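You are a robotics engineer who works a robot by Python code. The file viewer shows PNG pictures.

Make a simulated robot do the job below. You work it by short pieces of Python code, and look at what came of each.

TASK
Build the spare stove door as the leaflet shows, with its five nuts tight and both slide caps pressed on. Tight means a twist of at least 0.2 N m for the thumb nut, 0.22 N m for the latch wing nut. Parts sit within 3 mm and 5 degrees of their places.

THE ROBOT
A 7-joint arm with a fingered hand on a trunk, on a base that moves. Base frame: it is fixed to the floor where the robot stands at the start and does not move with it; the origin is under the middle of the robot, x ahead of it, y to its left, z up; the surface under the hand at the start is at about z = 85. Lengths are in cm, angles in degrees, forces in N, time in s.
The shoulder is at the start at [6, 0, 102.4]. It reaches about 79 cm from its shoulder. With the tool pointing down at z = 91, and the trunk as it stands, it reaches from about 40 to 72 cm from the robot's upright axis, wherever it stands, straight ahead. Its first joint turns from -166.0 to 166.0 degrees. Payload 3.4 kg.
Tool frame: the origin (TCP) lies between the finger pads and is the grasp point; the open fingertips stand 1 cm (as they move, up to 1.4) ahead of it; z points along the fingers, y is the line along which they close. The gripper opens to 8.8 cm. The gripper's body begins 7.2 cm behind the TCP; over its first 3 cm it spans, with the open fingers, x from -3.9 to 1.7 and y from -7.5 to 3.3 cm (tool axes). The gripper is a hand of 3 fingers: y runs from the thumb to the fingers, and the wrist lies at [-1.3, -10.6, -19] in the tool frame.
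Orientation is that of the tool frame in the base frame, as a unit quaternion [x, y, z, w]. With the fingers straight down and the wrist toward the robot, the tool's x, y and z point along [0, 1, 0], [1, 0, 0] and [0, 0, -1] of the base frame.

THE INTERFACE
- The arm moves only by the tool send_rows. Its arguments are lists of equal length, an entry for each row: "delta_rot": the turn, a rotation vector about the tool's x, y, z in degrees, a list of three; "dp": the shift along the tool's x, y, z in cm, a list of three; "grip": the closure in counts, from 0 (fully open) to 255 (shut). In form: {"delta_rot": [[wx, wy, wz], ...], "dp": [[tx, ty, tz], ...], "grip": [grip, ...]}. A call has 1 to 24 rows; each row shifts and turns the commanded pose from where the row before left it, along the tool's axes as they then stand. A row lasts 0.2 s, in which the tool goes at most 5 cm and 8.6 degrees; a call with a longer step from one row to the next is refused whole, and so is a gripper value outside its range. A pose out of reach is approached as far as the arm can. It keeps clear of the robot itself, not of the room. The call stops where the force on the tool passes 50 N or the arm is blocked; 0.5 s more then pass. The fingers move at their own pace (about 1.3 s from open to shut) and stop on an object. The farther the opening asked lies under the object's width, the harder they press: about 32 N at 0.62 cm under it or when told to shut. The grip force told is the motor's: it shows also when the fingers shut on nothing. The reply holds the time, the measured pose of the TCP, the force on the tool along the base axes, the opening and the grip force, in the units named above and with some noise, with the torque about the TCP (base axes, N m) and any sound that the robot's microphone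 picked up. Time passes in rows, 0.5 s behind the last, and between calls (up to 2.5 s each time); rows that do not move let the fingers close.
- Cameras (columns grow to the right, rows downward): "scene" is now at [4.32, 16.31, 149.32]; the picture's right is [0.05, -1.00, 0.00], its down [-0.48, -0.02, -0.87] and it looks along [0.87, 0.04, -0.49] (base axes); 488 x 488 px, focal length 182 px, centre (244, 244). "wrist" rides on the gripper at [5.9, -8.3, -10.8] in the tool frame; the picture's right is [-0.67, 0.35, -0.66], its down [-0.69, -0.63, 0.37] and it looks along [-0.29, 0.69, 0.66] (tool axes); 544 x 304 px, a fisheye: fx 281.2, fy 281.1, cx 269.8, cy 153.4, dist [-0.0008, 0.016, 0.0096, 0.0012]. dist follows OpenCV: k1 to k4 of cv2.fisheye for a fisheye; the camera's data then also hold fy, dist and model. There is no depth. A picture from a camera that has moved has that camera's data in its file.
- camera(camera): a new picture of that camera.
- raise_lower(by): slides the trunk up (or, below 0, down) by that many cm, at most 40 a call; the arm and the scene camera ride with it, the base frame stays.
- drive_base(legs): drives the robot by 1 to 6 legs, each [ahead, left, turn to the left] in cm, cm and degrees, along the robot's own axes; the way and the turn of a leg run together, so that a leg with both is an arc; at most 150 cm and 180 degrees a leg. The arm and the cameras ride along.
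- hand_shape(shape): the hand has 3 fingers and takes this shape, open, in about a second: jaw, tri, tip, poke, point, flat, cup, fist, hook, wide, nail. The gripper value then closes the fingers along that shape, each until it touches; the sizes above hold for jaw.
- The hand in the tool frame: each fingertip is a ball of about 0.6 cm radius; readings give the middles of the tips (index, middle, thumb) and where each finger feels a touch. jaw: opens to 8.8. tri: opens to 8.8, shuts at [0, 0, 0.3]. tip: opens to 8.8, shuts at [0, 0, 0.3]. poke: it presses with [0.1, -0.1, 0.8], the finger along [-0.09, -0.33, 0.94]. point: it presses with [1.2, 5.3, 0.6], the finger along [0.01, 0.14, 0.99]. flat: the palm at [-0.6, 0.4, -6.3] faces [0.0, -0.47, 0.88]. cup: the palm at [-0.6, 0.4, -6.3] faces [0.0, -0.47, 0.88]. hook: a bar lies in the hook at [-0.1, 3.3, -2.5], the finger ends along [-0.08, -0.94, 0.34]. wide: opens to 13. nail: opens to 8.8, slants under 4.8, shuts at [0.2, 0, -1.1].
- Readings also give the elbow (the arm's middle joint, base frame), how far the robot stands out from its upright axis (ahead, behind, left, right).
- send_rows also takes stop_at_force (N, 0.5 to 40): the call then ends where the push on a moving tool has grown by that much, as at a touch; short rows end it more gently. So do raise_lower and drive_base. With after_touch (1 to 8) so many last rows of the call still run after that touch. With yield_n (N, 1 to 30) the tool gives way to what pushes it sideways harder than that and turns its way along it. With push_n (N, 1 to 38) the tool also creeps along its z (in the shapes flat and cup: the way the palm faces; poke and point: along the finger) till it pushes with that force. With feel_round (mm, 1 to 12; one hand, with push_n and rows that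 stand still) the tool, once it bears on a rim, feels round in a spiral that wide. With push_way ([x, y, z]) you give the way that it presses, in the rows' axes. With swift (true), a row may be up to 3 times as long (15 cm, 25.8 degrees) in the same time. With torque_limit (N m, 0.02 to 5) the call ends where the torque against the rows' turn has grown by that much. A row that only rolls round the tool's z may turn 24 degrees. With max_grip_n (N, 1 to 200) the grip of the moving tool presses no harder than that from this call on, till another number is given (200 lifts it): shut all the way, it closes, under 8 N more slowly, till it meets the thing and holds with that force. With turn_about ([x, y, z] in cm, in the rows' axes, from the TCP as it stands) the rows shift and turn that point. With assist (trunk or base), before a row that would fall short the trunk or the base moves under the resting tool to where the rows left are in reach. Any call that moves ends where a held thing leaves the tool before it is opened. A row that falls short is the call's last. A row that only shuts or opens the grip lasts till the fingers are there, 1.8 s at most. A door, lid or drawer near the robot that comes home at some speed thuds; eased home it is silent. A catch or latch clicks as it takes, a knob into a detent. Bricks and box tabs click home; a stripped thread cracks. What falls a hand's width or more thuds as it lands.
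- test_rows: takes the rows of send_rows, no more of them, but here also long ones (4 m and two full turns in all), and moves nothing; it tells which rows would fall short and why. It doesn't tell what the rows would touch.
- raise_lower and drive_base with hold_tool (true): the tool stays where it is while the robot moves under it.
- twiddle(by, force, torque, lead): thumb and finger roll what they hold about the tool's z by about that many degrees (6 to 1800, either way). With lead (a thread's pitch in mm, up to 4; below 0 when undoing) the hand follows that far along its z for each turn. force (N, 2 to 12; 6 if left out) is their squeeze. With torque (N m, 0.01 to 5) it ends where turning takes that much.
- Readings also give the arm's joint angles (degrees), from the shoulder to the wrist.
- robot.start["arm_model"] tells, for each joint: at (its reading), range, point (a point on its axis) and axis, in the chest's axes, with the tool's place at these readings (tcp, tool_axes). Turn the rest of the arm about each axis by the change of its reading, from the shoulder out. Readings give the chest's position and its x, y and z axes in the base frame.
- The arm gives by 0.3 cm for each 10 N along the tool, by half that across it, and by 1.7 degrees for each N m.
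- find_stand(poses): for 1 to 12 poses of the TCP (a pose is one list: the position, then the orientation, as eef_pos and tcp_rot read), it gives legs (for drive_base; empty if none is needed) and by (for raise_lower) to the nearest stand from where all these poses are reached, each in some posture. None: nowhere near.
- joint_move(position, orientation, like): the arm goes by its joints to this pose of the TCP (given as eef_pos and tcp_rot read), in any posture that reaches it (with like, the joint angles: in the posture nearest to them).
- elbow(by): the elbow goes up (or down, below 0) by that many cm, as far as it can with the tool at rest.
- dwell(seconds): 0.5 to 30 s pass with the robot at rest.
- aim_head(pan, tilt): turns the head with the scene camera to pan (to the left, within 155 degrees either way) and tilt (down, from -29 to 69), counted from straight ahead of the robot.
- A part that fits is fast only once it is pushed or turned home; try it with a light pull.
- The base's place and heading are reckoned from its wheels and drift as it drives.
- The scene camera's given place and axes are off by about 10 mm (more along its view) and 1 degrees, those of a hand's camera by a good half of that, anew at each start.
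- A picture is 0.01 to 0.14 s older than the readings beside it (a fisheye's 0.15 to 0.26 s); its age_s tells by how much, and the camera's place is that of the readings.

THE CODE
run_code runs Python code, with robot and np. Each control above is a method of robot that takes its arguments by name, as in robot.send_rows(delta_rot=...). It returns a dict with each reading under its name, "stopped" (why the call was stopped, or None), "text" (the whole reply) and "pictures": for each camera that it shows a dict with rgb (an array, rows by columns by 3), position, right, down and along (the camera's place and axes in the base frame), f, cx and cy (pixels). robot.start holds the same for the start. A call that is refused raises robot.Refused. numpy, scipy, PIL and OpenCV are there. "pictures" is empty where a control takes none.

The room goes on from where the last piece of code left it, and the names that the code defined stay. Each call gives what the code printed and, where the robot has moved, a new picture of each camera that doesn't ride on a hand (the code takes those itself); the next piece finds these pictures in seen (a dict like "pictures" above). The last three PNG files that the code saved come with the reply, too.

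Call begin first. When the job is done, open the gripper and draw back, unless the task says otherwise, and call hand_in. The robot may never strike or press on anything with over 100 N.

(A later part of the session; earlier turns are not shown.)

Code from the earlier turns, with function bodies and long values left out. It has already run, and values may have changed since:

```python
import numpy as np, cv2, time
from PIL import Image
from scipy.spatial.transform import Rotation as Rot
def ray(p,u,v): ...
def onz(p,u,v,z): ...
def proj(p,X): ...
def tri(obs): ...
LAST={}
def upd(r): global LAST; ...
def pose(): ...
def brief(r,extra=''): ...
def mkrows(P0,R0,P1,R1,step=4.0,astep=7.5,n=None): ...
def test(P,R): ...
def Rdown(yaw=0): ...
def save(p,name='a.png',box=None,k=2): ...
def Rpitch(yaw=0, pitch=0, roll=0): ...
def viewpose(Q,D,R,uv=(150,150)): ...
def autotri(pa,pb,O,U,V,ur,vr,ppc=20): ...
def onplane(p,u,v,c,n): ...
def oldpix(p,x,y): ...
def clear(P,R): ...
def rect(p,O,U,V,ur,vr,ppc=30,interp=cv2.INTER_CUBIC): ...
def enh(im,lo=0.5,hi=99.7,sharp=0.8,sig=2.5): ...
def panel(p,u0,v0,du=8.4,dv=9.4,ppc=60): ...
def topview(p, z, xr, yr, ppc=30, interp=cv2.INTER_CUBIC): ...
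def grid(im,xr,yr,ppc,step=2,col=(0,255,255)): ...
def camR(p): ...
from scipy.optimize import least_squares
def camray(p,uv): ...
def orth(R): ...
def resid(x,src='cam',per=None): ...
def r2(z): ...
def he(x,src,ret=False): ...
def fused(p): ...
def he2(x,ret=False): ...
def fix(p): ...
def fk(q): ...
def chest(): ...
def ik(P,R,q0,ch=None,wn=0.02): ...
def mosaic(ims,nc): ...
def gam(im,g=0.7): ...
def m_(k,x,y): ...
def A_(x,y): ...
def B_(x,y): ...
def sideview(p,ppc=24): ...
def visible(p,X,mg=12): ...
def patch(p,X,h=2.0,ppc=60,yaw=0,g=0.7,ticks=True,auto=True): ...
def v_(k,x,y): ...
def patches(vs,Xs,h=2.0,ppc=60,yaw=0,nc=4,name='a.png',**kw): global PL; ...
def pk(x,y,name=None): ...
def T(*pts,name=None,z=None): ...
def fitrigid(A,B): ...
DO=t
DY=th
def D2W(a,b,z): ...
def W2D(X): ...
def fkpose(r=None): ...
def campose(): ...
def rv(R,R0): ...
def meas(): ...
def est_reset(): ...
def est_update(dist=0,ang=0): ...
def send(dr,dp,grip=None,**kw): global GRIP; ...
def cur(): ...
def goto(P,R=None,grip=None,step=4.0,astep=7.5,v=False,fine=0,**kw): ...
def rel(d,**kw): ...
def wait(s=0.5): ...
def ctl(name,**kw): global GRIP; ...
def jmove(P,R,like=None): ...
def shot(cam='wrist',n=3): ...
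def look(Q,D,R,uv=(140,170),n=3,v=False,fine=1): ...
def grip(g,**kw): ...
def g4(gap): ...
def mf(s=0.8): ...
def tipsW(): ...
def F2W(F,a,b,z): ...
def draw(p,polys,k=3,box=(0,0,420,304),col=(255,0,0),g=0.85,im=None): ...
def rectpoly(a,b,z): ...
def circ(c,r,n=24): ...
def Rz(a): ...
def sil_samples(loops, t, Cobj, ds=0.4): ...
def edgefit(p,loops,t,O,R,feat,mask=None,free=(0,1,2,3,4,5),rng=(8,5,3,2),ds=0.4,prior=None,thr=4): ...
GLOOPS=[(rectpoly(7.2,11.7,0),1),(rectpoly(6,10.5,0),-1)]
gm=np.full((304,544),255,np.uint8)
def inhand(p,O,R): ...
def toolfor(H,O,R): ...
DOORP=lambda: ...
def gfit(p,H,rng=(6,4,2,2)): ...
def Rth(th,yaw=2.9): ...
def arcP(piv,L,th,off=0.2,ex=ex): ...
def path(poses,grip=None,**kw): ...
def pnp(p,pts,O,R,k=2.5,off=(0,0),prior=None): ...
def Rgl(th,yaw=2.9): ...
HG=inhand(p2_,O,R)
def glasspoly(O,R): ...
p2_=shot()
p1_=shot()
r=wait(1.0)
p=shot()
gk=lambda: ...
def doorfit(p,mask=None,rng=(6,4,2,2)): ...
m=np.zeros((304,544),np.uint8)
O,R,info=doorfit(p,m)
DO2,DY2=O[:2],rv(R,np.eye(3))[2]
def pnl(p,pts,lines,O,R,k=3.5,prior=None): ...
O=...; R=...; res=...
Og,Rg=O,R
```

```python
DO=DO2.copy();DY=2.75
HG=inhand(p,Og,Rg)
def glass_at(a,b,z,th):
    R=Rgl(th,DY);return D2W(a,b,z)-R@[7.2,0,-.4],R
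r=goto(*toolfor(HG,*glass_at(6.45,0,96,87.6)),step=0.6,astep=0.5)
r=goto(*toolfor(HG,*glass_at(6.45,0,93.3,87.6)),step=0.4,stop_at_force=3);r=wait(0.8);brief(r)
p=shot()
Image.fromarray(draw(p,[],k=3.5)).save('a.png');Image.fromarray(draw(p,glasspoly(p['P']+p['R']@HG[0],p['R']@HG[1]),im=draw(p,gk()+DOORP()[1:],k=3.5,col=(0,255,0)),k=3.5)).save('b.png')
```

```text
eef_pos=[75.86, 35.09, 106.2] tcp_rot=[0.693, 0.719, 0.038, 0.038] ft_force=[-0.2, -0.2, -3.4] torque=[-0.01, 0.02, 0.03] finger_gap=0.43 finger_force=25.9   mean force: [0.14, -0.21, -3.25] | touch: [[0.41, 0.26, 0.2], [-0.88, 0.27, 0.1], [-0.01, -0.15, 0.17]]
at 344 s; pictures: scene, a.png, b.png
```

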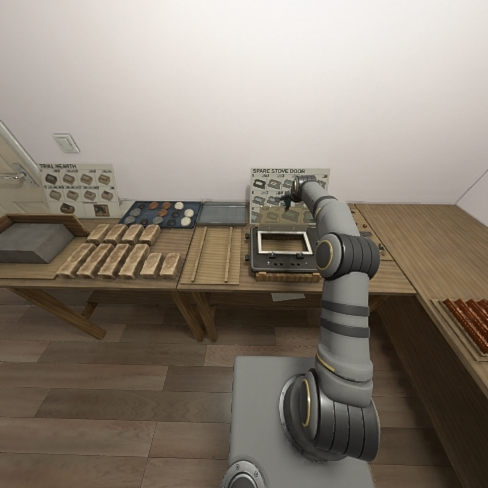

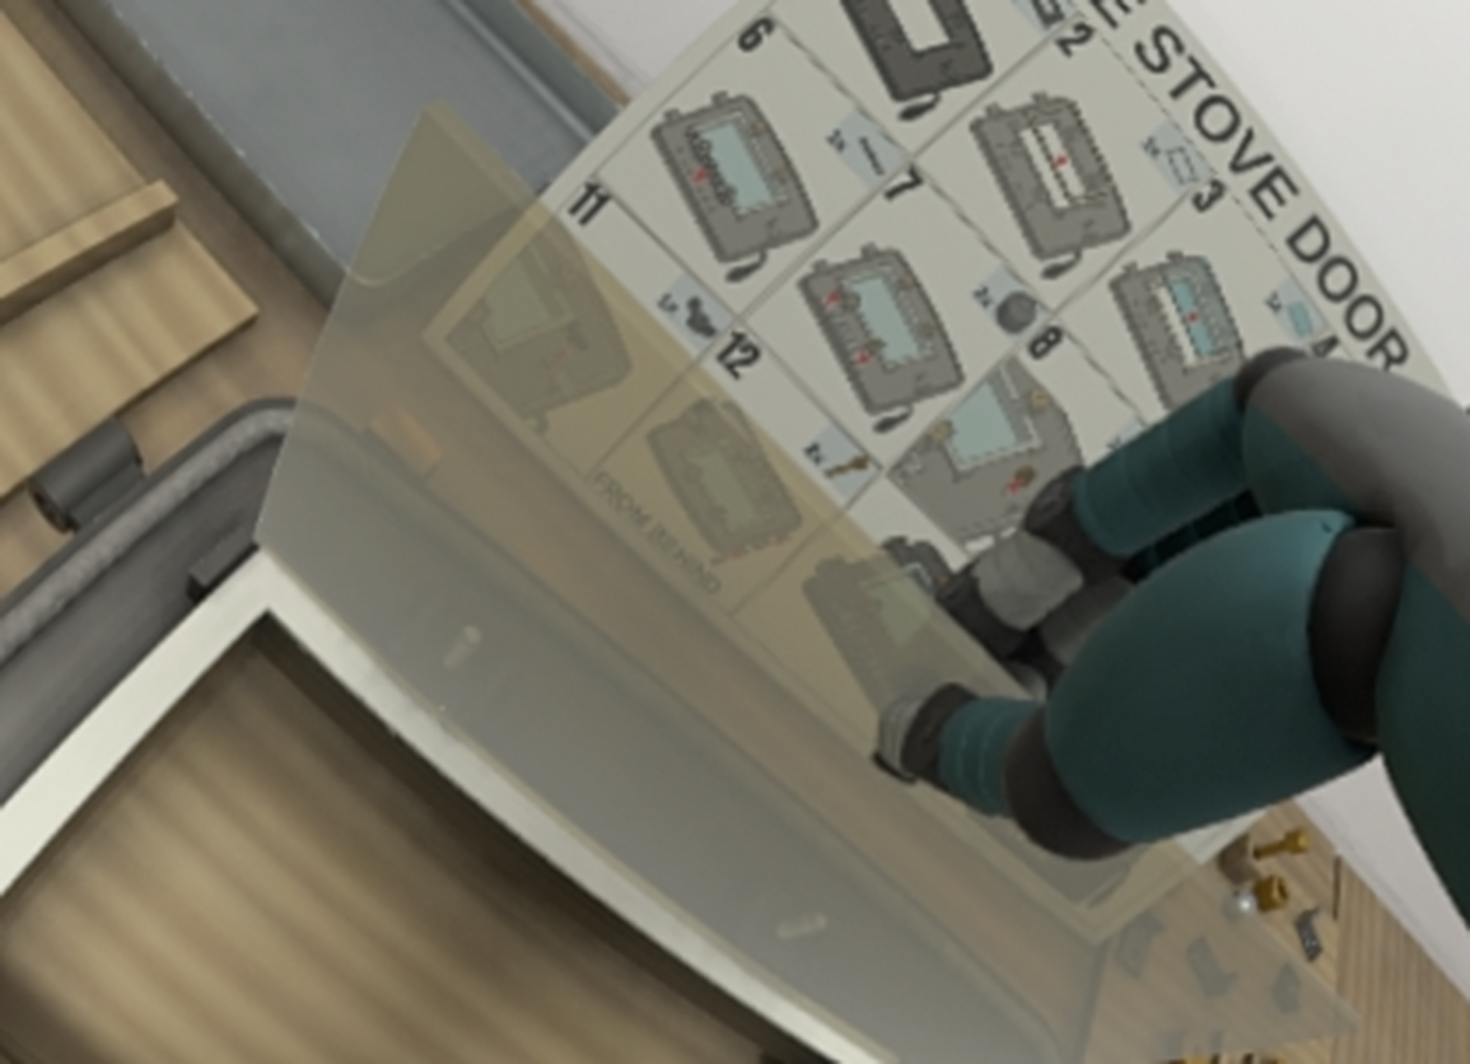

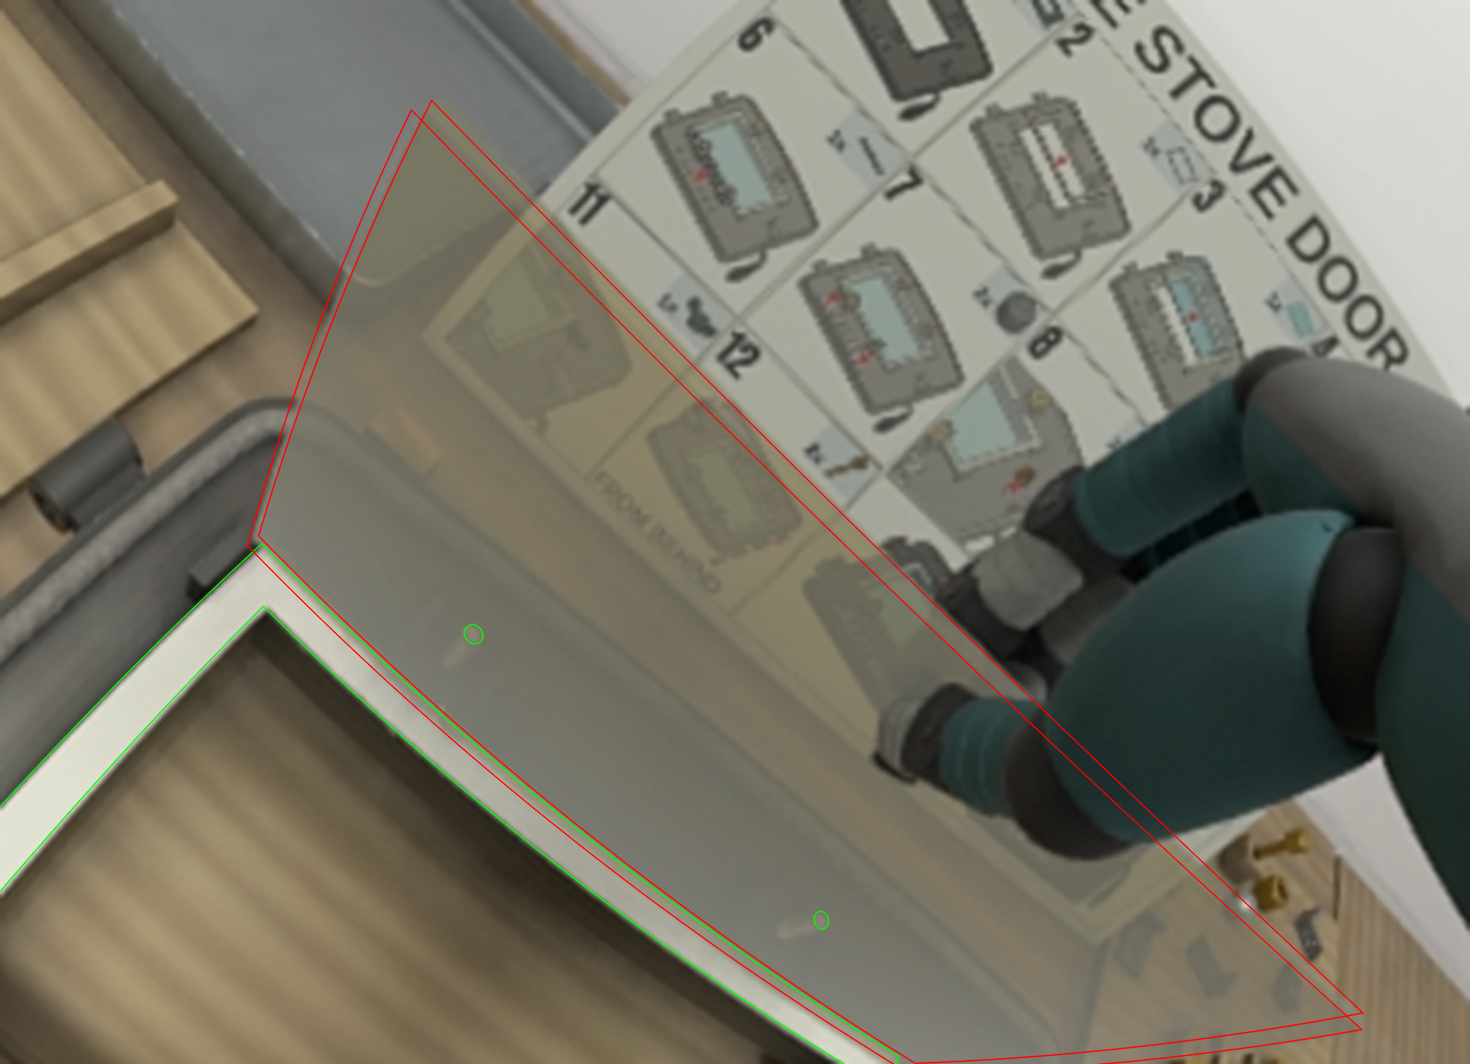

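```python
m=np.zeros((304,544),np.uint8);cv2.fillPoly(m,[np.array([[0,150],[66,150],[84,182],[235,300],[235,304],[0,304]])],255)
O,R,info=doorfit(p,m);print(O,rv(R,np.eye(3)),info,DO,DY)
O,R,res=pnl(p,[((-7.2,11.7,0),(440,98)),((-7.2,11.7,-.4),(424,106)),((7.2,11.7,-.4),(256,541)),((-7.2,-11.7,0),(1357,1020))],
  [((7.2,11.7,-.4),(7.2,-11.7,-.4),[(420,710),(560,830),(750,975),(878,1060)]),((-7.2,-11.7,-.4),(7.2,-11.7,-.4),[(1250,1054)])],p['P']+p['R']@HG[0],p['R']@HG[1])
print(O,rv(Rz(2.9).T@R,np.eye(3)),res,'TCP in glass',R.T@(p['P']-O));print([W2D(O+R@[7.2,b,-.4]) for b in(11.7,-11.7)])
a=draw(p,[],k=8,box=(40,130,130,210));b=draw(p,glasspoly(O,R),k=8,box=(40,130,130,210));c=draw(p,[],k=8,box=(320,235,410,304));d=draw(p,glasspoly(O,R),k=8,box=(320,235,410,304))
Image.fromarray(mosaic([a,b,enh(c),d],2)).save('a.png')
```

```text
[69.654 34.568 92.4  ] [0.    0.    2.463] (91, np.float64(0.01)) [69.637 34.623] 2.75
[ 76.259  34.942 100.408] [ 0.976 87.832 -1.122] [ 0.6  0.1 -0.6  0.2 -0.5 -0.   0.3 -0.1  0.8  0.2 -0.1 -0.6 -0.2] TCP in glass [-5.82   0.141 -0.292]
[array([ 6.75, 11.69, 93.18]), array([  6.26, -11.7 ,  93.21])]
at 344 s; pictures: a.png
```

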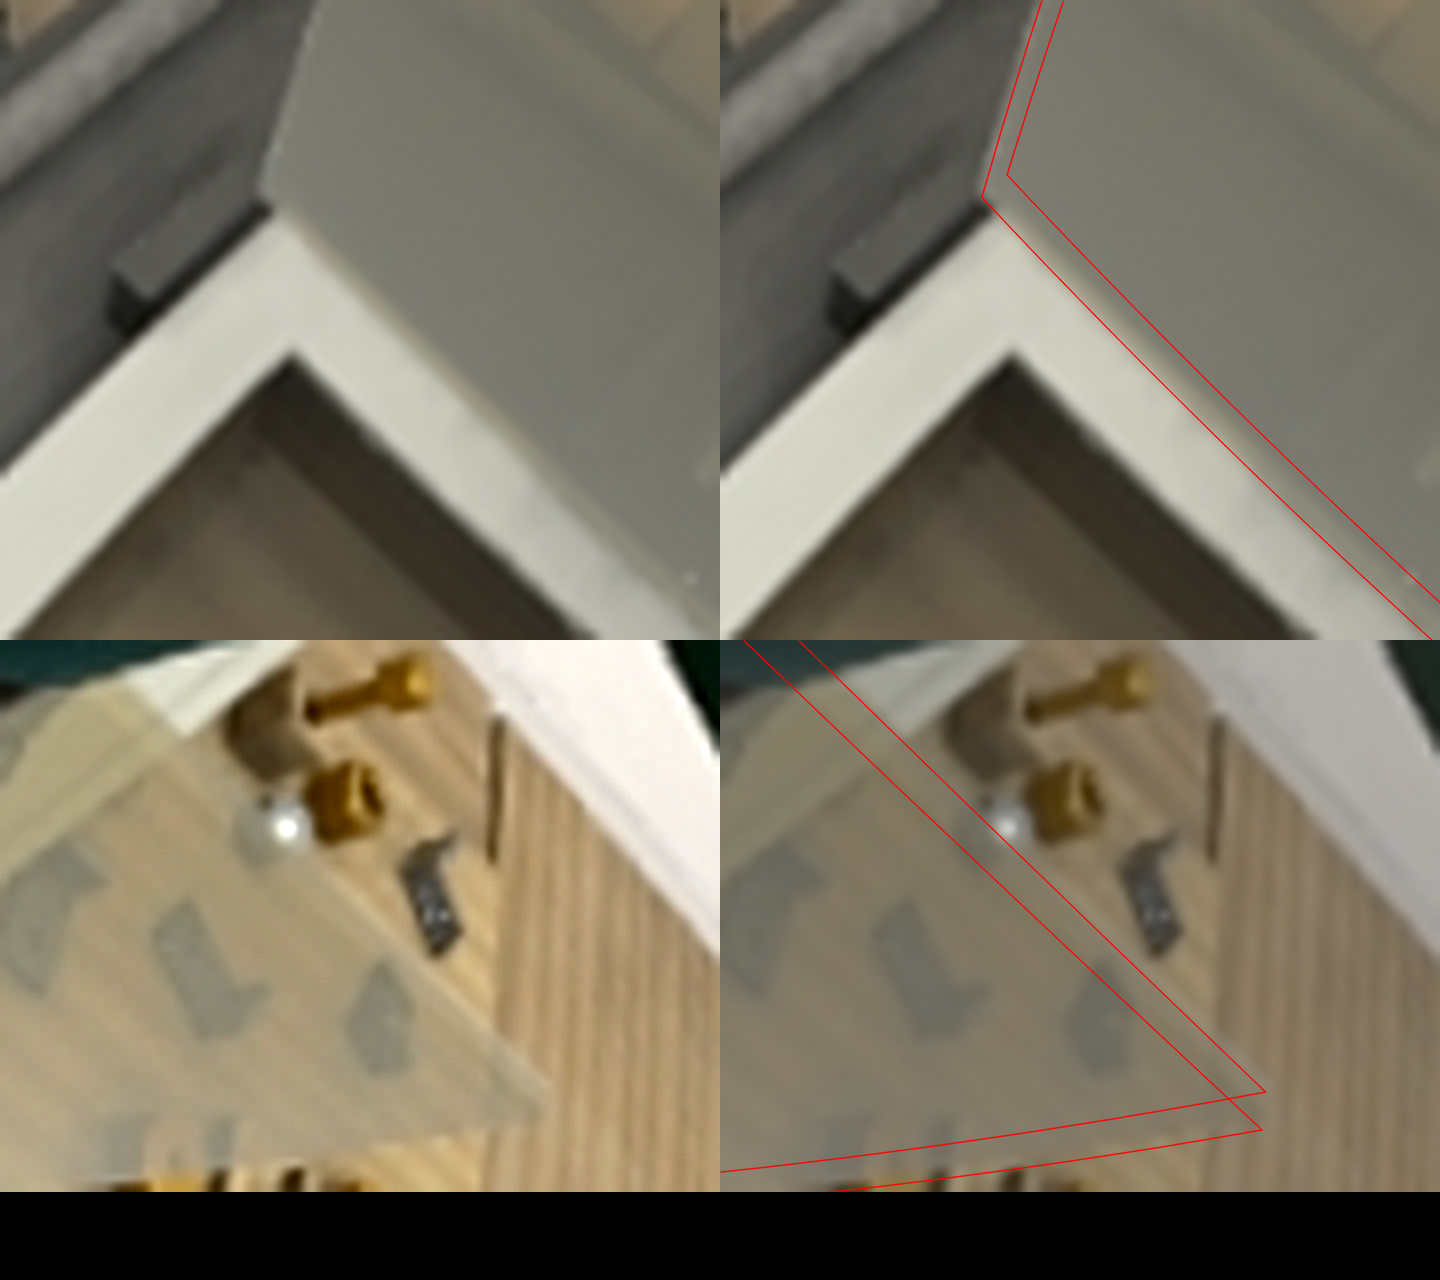

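```python
DO=np.array([69.65,34.575]);DY=2.55
P0_,R0_=cur()
r=goto(P0_+[0,-0.06,0],Rz(0.6)@R0_,astep=0.3)
r=goto(cur()[0]+[0,0,-1.1],step=0.08,stop_at_force=2.5);r=wait(0.6);brief(r);print(cur()[0]-P0_)
p=shot();Image.fromarray(np.hstack([draw(p,[],k=8,box=(40,120,130,210)),cv2.resize(draw(p,[],k=2.4),(995,720))])).save('a.png')
```

```text
goto eef_pos=[75.76, 35.06, 105.46] tcp_rot=[0.69, 0.722, 0.036, 0.038] ft_force=[-0.8, 0.6, -2.8] torque=[-0.01, 0.04, -0.02] finger_gap=0.47 finger_force=26.4 STOP: stopped in row 14: the force on the tool changed by as much as was asked; the commanded pose now lies on the row's line, as far along as the tool got touch: [[0.42, 0.29, 0.25], [-0.95, 0.33, 0.13], [-0.05, -0.05, 0.08]] | joints allow a turn about the tool's z of: [50.0, -40.0] | stopped in row 14: the force on the tool changed by as much as was asked; the commanded pose now lies on the row's line, as far along as the tool got
 eef_pos=[75.62, 34.97, 105.4] tcp_rot=[0.69, 0.722, 0.037, 0.038] ft_force=[0.2, -0.8, -1.8] torque=[-0.03, 0.0, 0.02] finger_gap=0.47 finger_force=26.0   mean force: [0.15, 0.13, -2.25] | touch: [[0.37, 0.34, 0.21], [-0.91, 0.29, 0.12], [-0.06, -0.07, 0.05]]
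[-0.014 -0.057 -0.729]
at 349 s; pictures: scene, a.png
```

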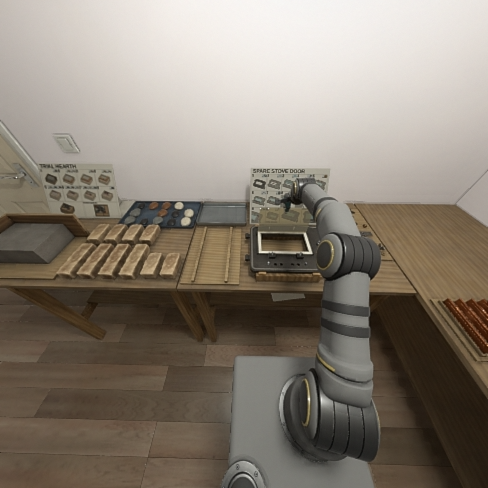

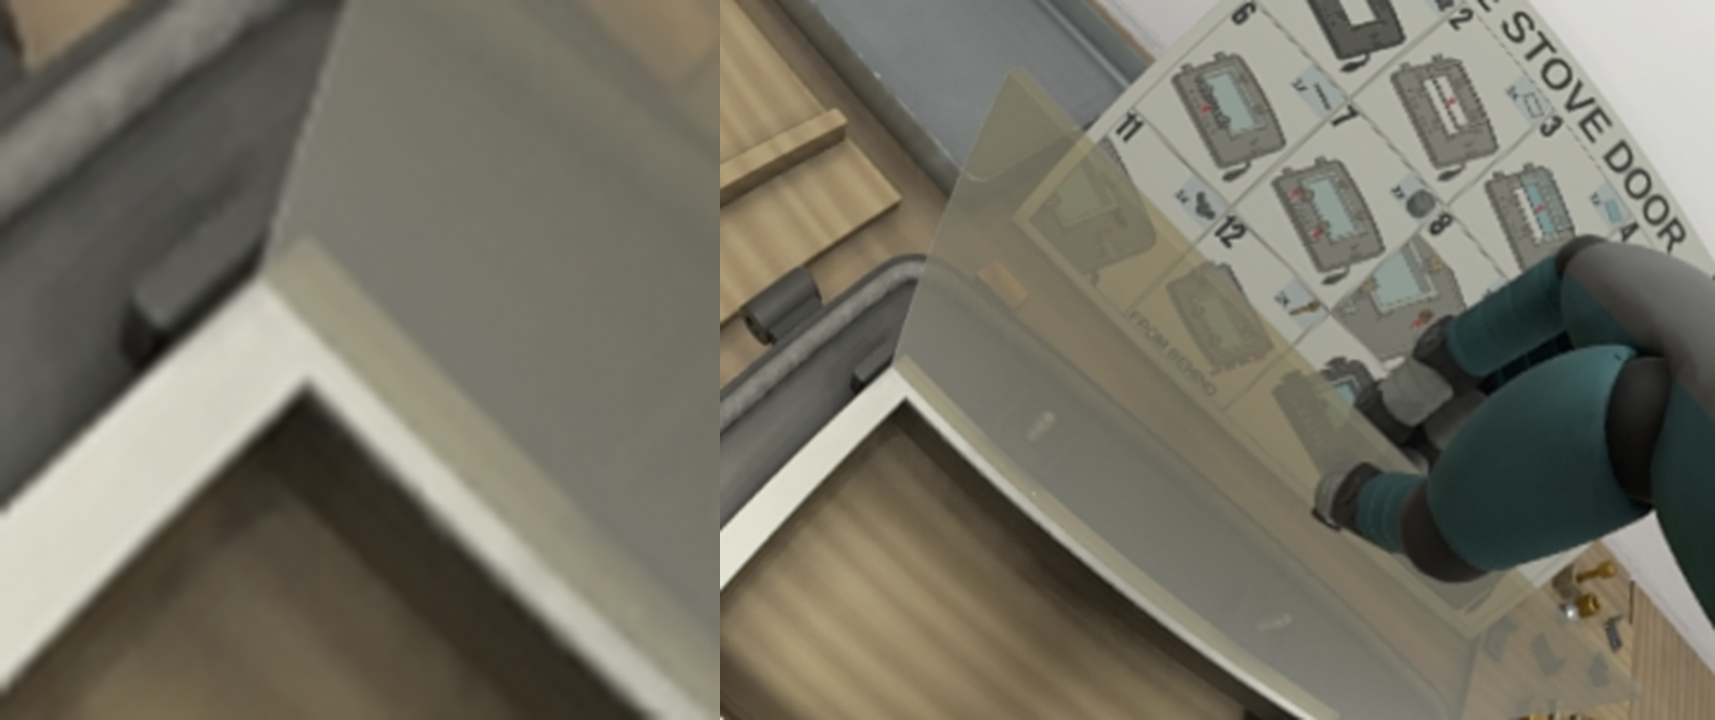

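```python
ex=Rz(DY)@[1,0,0];PIV=D2W(6.5,0,92.42);P0_,R0_=cur();d=P0_-PIV;ey=Rz(DY)@[0,1,0];lat=d@ey;print(lat,W2D(P0_),rv(Rz(DY).T@R0_,Rz(DY).T@Rth(84,DY)))
PIV=PIV+lat*ey;d=P0_-PIV;L=np.sqrt(d@d-0.11**2);th0=np.degrees(np.arctan2(d[2],-d@ex))-0.5;print(L,th0)
Rt=lambda t: Rot.from_rotvec(np.radians(t-84)*ey).as_matrix()@R0_
ims=[]
for a,b in((th0,70),(70,50),(50,30)):
    r=path([(arcP(PIV,L-0.03,t,0.11,ex),Rt(min(t,84))) for t in np.linspace(a,b,11)[1:]],stop_at_force=7);r=wait(0.5);brief(r);print(r['joint angles']);ims.append(shot())
    if abs(np.array(r['mean force'])).max()>6: break
Image.fromarray(mosaic([draw(p,[],k=2) for p in ims],2)).save('a.png')
```

```text
0.17349383907763924 [  6.09   0.17 105.48] [-0.274 -0.054  0.013]
13.069257835117336 87.72006679082006
 eef_pos=[71.67, 34.76, 104.78] tcp_rot=[0.68, 0.712, 0.126, 0.124] ft_force=[-0.4, 0.3, -0.9] torque=[0.02, 0.01, -0.01] finger_gap=0.48 finger_force=25.8   mean force: [-0.24, -0.65, -0.98] | touch: [[0.42, 0.32, 0.24], [-0.91, 0.36, 0.23], [0.0, -0.05, 0.14]]
[10.3, 28.2, 9.0, 91.6, -14.4, 3.2, 9.4]
 eef_pos=[67.73, 34.55, 102.32] tcp_rot=[0.651, 0.676, 0.246, 0.241] ft_force=[-0.1, 0.0, -1.3] torque=[0.01, -0.04, -0.03] finger_gap=0.45 finger_force=26.3   mean force: [-0.39, -0.78, -0.46] | touch: [[0.48, 0.19, 0.19], [-0.9, 0.22, 0.13], [-0.08, -0.17, 0.1]]
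[1.1, 24.6, -3.0, 116.5, -5.3, -38.5, 4.4]
 eef_pos=[65.2, 34.61, 99.07] tcp_rot=[0.6, 0.626, 0.357, 0.347] ft_force=[0.1, -0.8, -1.0] torque=[0.03, -0.02, -0.02] finger_gap=0.44 finger_force=26.3   mean force: [-0.67, -0.43, -1.24] | touch: [[0.54, 0.24, 0.18], [-0.97, 0.14, 0.24], [-0.02, -0.11, 0.19]]
[-0.5, 39.3, -4.8, 122.4, -2.2, -78.5, 3.4]
at 358 s; pictures: scene, a.png
```

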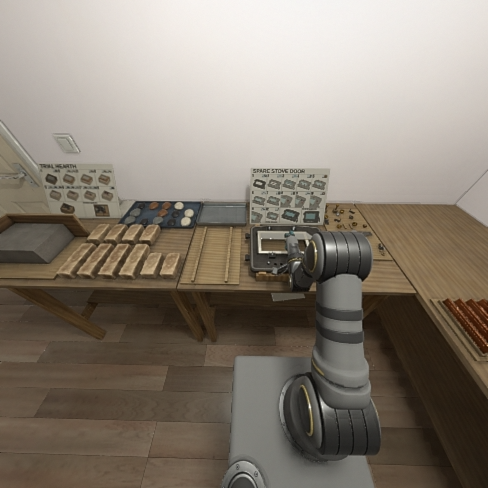

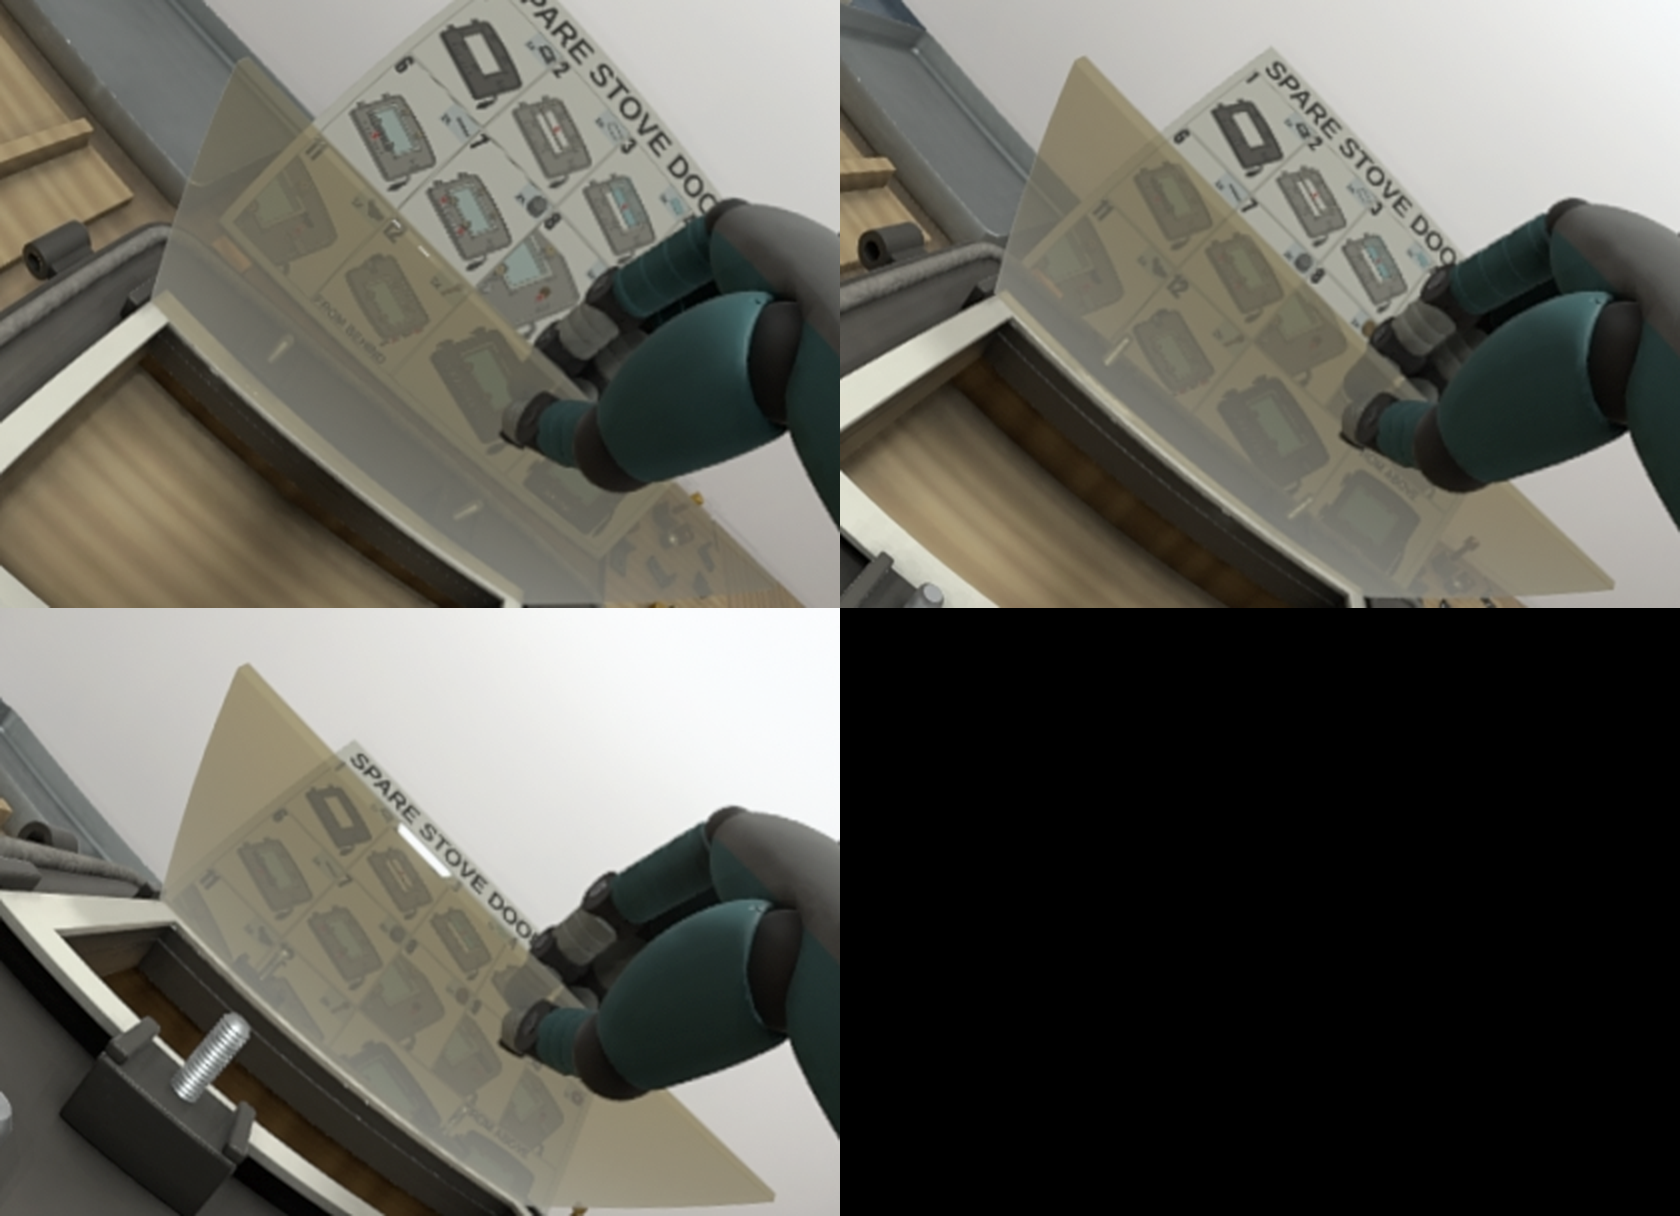

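```python
r=path([(arcP(PIV,L-0.05,t,0.11,ex),Rt(30)) for t in np.linspace(30,16,9)[1:]],grip=255,stop_at_force=6,max_grip_n=14);r=wait(0.5);brief(r);p1_=shot()
r=path([(arcP(PIV,L-0.05,t,0.11,ex),Rt(30)) for t in np.linspace(16,8.5,9)[1:]],stop_at_force=4);r=wait(0.5);brief(r);print([W2D(t) for t in tipsW()],r['joint angles']);p2_=shot()
Image.fromarray(np.vstack([draw(p,[],k=2.5) for p in(p1_,p2_)])).save('a.png')
```

```text
eef_pos=[63.63, 34.59, 96.0] tcp_rot=[0.601, 0.623, 0.362, 0.347] ft_force=[0.2, 0.1, -1.9] torque=[0.04, -0.03, 0.01] finger_gap=0.46 finger_force=14.1   mean force: [0.71, 0.17, -1.46] | touch: [[0.42, 0.24, 0.31], [-0.88, 0.18, 0.27], [0.0, -0.31, 0.11]]
 eef_pos=[63.17, 34.31, 94.46] tcp_rot=[0.597, 0.627, 0.359, 0.348] ft_force=[1.1, 0.0, -0.3] torque=[0.03, -0.1, -0.01] finger_gap=0.49 finger_force=14.0   mean force: [0.49, 0.02, -1.36] | touch: [[0.46, 0.24, 0.33], [-0.96, 0.28, 0.55], [0.03, -0.41, -0.17]]
[array([-5.93,  0.52, 94.83]), array([-5.87, -0.74, 94.95]), array([-6.56,  0.13, 93.78])] [0.0, 47.8, -4.7, 122.5, -2.6, -87.4, 3.5]
at 364 s; pictures: scene, a.png
```

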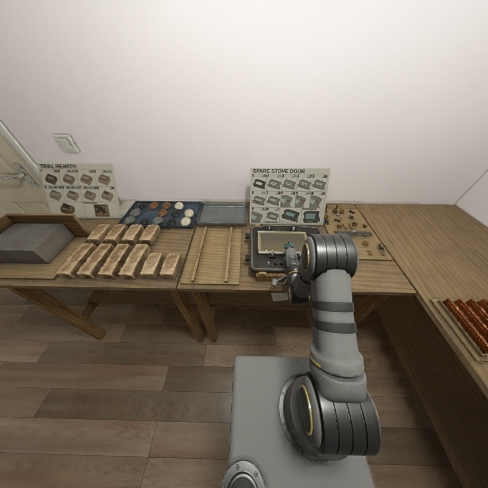

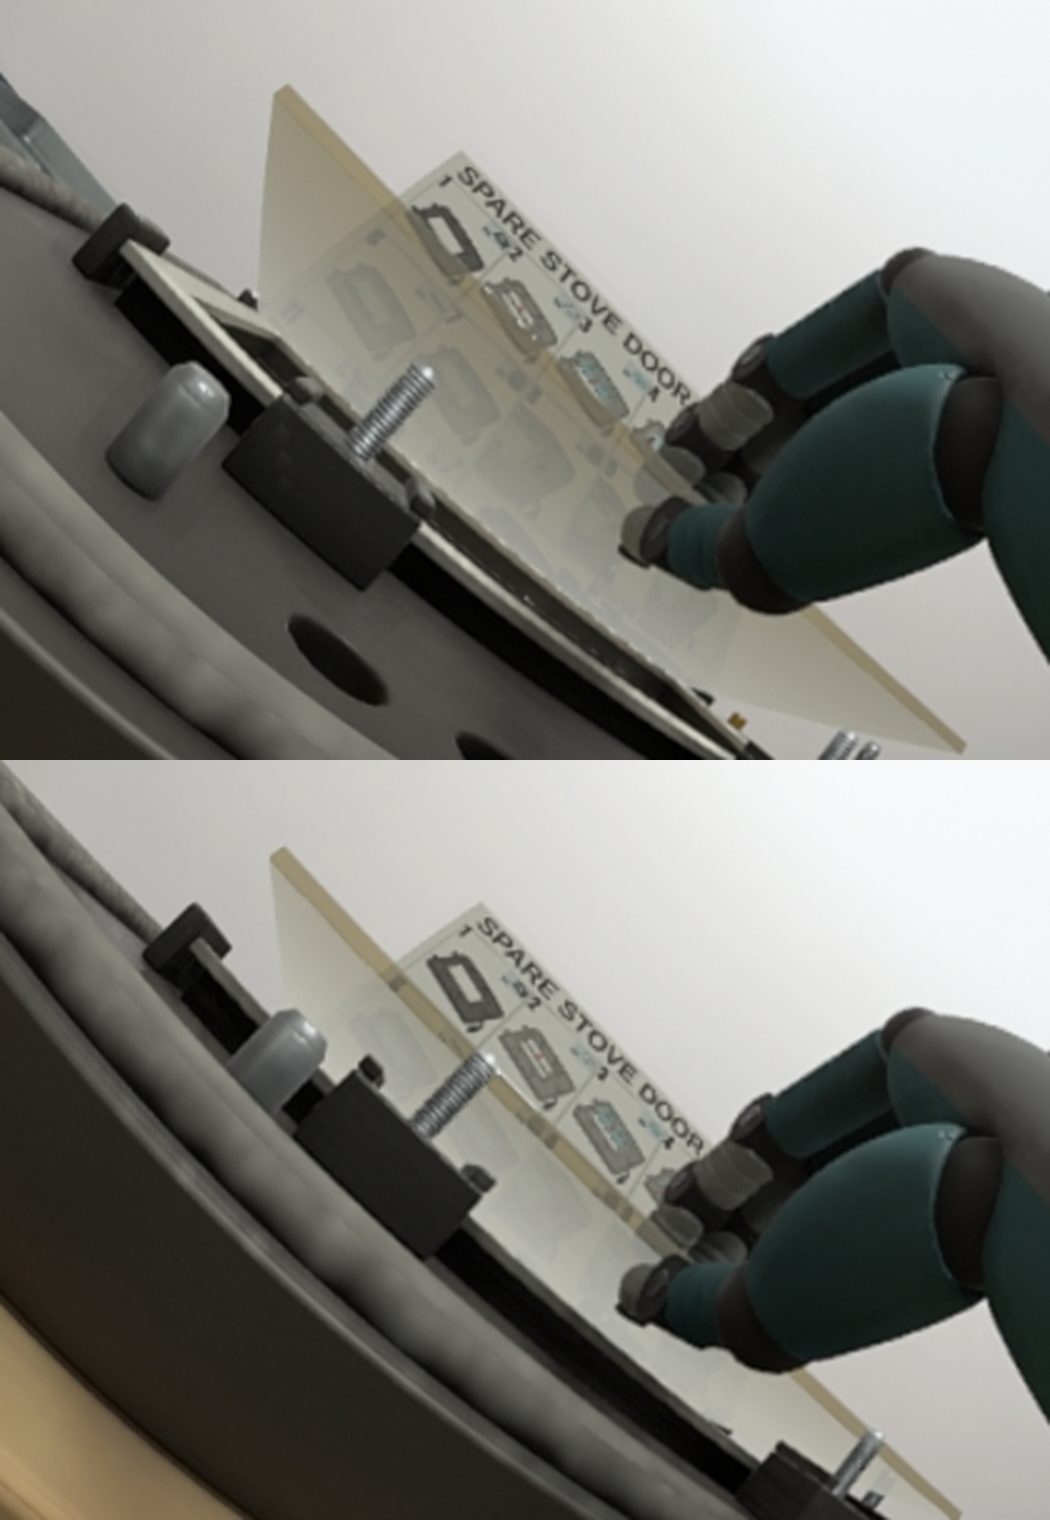

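```python
def drel(a,b,z): return a*(Rz(DY)@[1,0,0])+b*(Rz(DY)@[0,1,0])+np.array([0,0,z])
r=rel(drel(0.03,0,-0.35),step=0.07,stop_at_force=3);print(mf(),[W2D(t) for t in tipsW()])
P0_,R0_=cur();dr,dp=mkrows(P0_,R0_,P0_+drel(0.3,0,0.35),R0_,n=6)
r=send(dr,dp,[245,238,231,224,217,210]);r=wait(0.7);brief(r);print([W2D(t) for t in tipsW()]);p1_=shot()
Image.fromarray(draw(p1_,[],k=3)).save('a.png')
```

```text
[-0.08  0.1  -0.81] [array([-5.93,  0.49, 94.5 ]), array([-5.87, -0.77, 94.62]), array([-6.56,  0.1 , 93.45])]
 eef_pos=[63.42, 34.4, 94.55] tcp_rot=[0.598, 0.628, 0.358, 0.347] ft_force=[0.5, 0.0, -1.2] torque=[0.0, -0.02, 0.03] finger_gap=1.58 finger_force=0.0   mean force: [0.48, 0.22, -2.19] | touch: [-, -, [-0.05, -0.84, -0.14]]
[array([-5.5 ,  0.56, 95.25]), array([-5.47, -0.76, 95.31]), array([-6.54,  0.07, 93.32])]
at 369 s; pictures: scene, a.png
```

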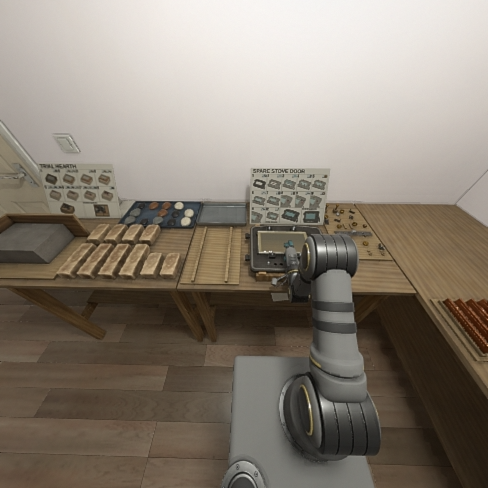

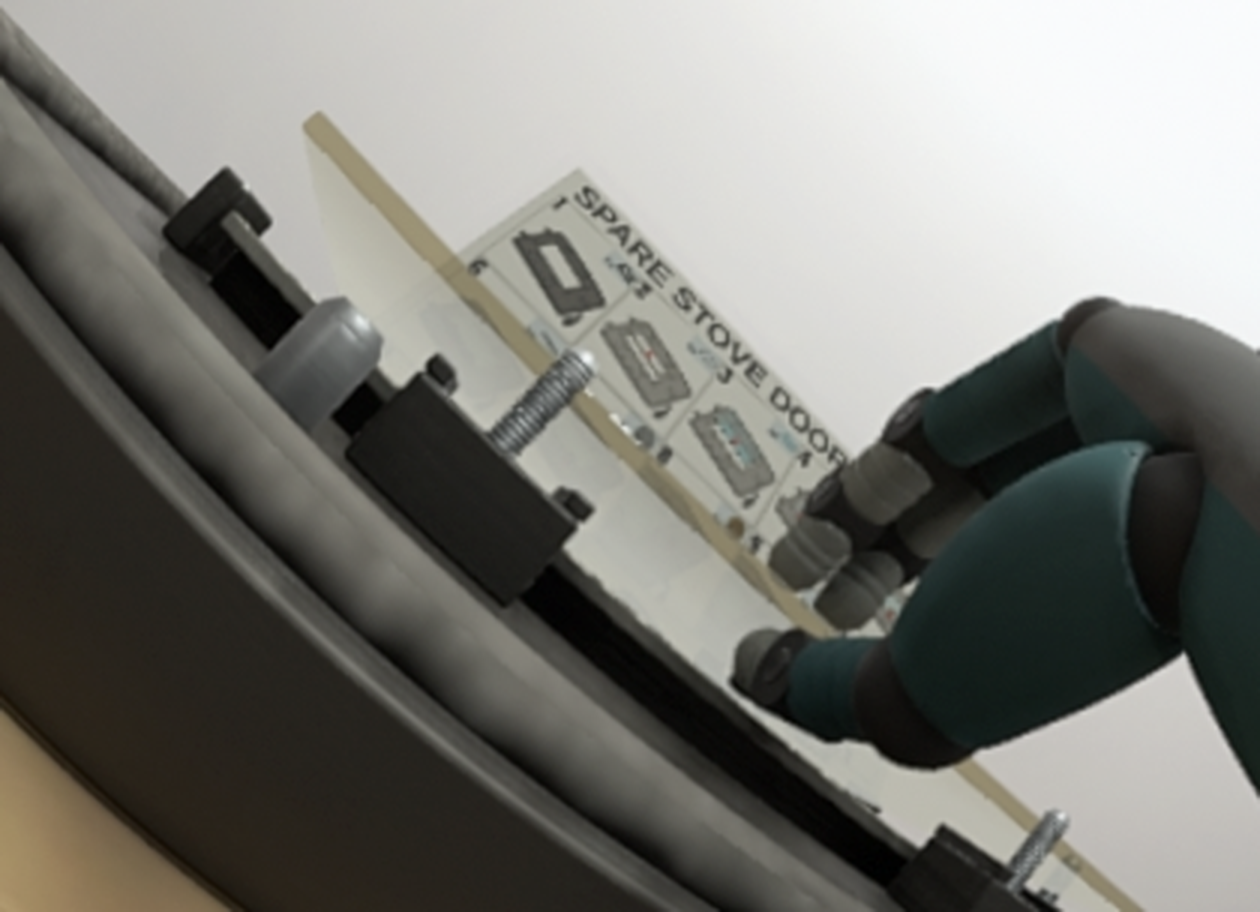

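```python
def thumb_to(a,z,b=None,step=0.08,f=4):
    t=W2D(tipsW()[2]);r=rel(drel(a-t[0],0 if b is None else b-t[1],z-t[2]),step=step,stop_at_force=f);r=wait(0.5);print((a,z),W2D(tipsW()[2]),r['mean force'],r.get('touch'));return r
ims=[]
for a,z in[(-7.3,93.15),(-7.95,92.8),(-8.5,92.5),(-9.2,92.45)]:
    r=thumb_to(a,z);ims.append(shot())
Image.fromarray(mosaic([draw(p,[],k=2) for p in ims],2)).save('a.png')
```

```text
(-7.3, 93.15) [-7.31  0.05 93.15] [0.09, 0.54, -1.62] [None, None, [0.04, -0.81, -0.31]]
(-7.95, 92.8) [-8.    0.04 92.86] [0.24, 0.3, -1.6] [None, None, [-0.01, -0.7, -0.11]]
(-8.5, 92.5) [-8.45  0.09 92.78] [-0.37, -0.18, -0.29] [None, None, [-0.02, -0.41, 0.19]]
(-9.2, 92.45) [-9.19  0.17 92.04] [-0.34, -0.17, 0.9] [None, None, [0.22, -1.93, 0.48]]
at 381 s; pictures: scene, a.png
```

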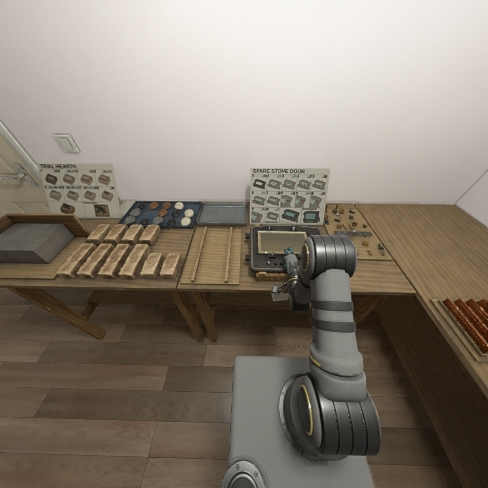

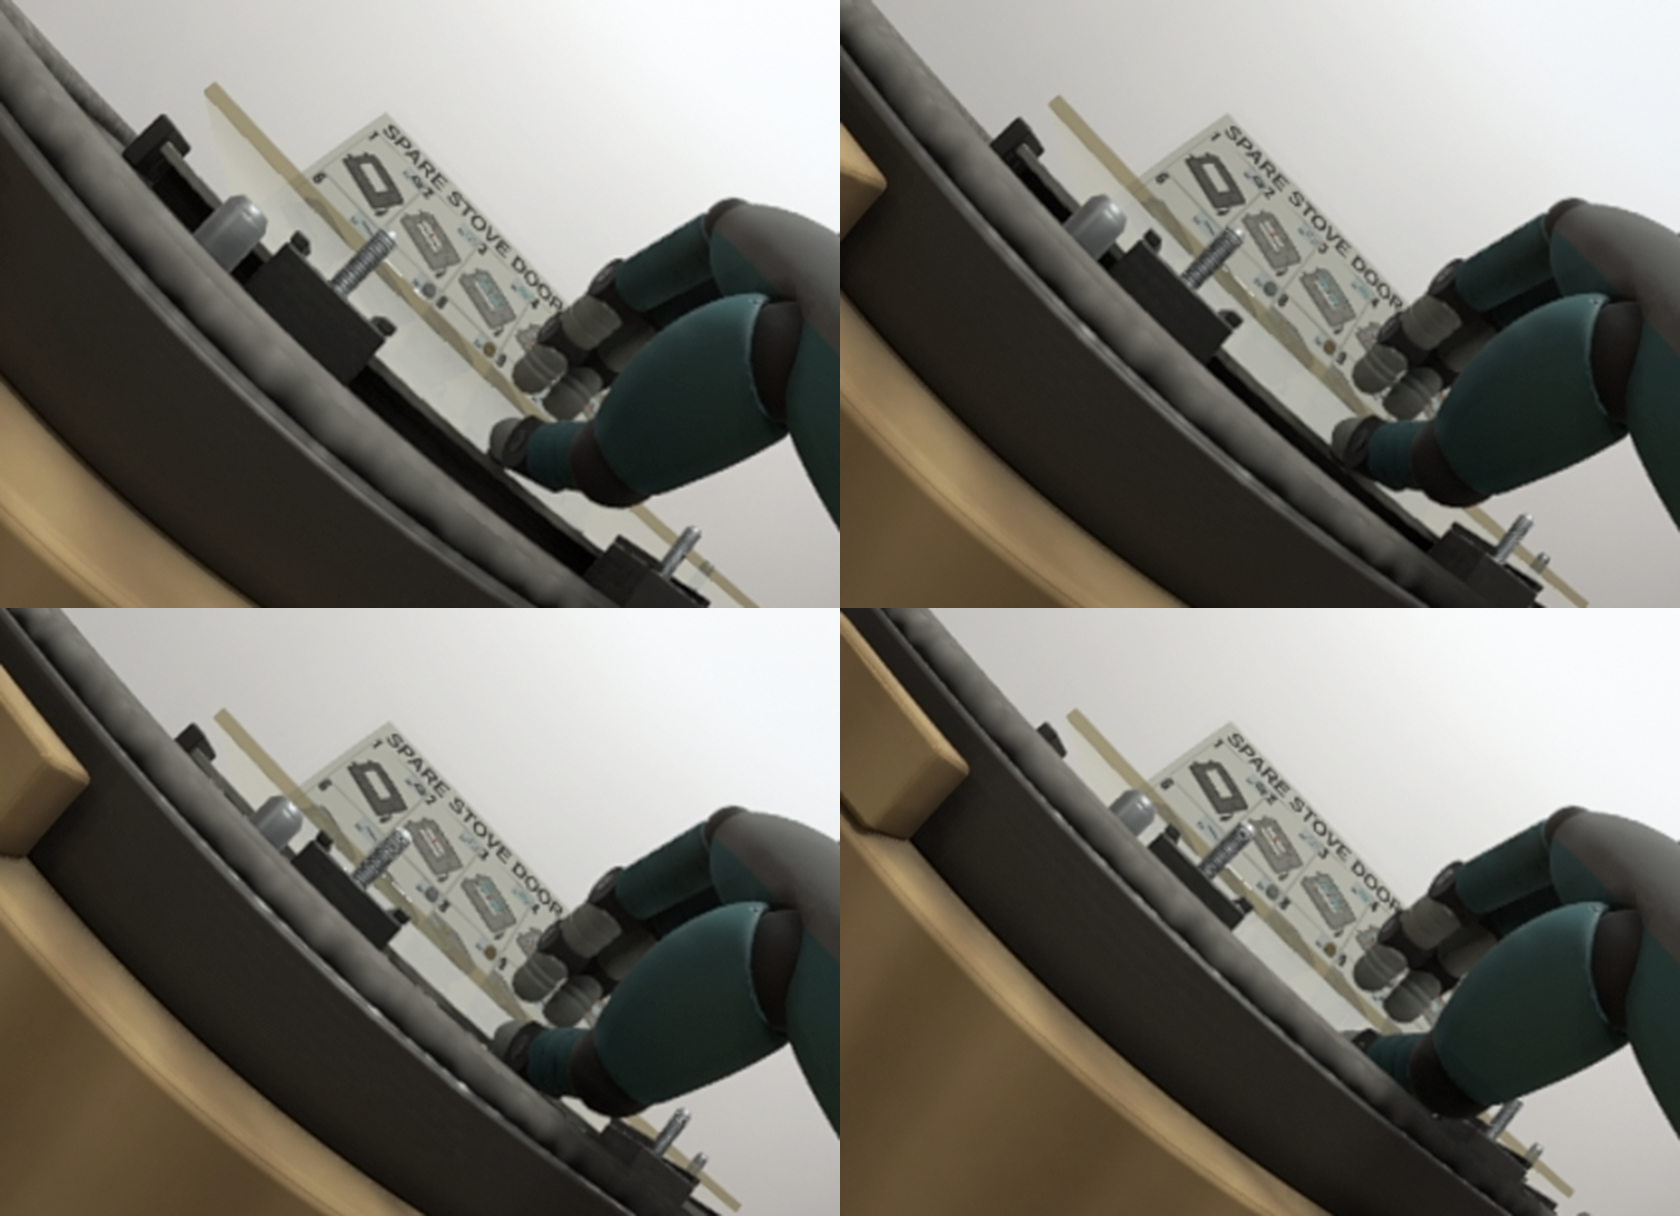

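```python
r=rel(drel(-0.6,0,0.6),step=0.2);r=rel(drel(-1,0,4),step=1)
r=goto([62,34.5,106],Rth(60,DY),step=2);print(LAST['joint angles'])
V=[look(D2W(-3,5,92.5),25,Rpitch(8,-2),(130,170)),look(D2W(-2,-6,92.5),25,Rpitch(-8,-2),(110,170))];print(LAST['joint angles'])
for p in V:
    O,R,info=doorfit(p);print(O,rv(R,np.eye(3)),info)
Image.fromarray(mosaic([patch(p,D2W(0,0,92.9),(11,15),28,DY,ticks=False,auto=False) for p in V],2)).save('a.png')
```

```text
[-0.3, 7.6, -5.0, 124.6, -12.5, -19.9, 11.1]
[54.8, 46.2, 59.9, 75.3, -50.8, 46.1, 20.0]
[69.594 34.613 92.4  ] [0.   0.   2.45] (232, np.float64(0.25))
[69.424 34.602 92.4  ] [0.    0.    2.655] (244, np.float64(0.23))
at 394 s; pictures: scene, a.png
```

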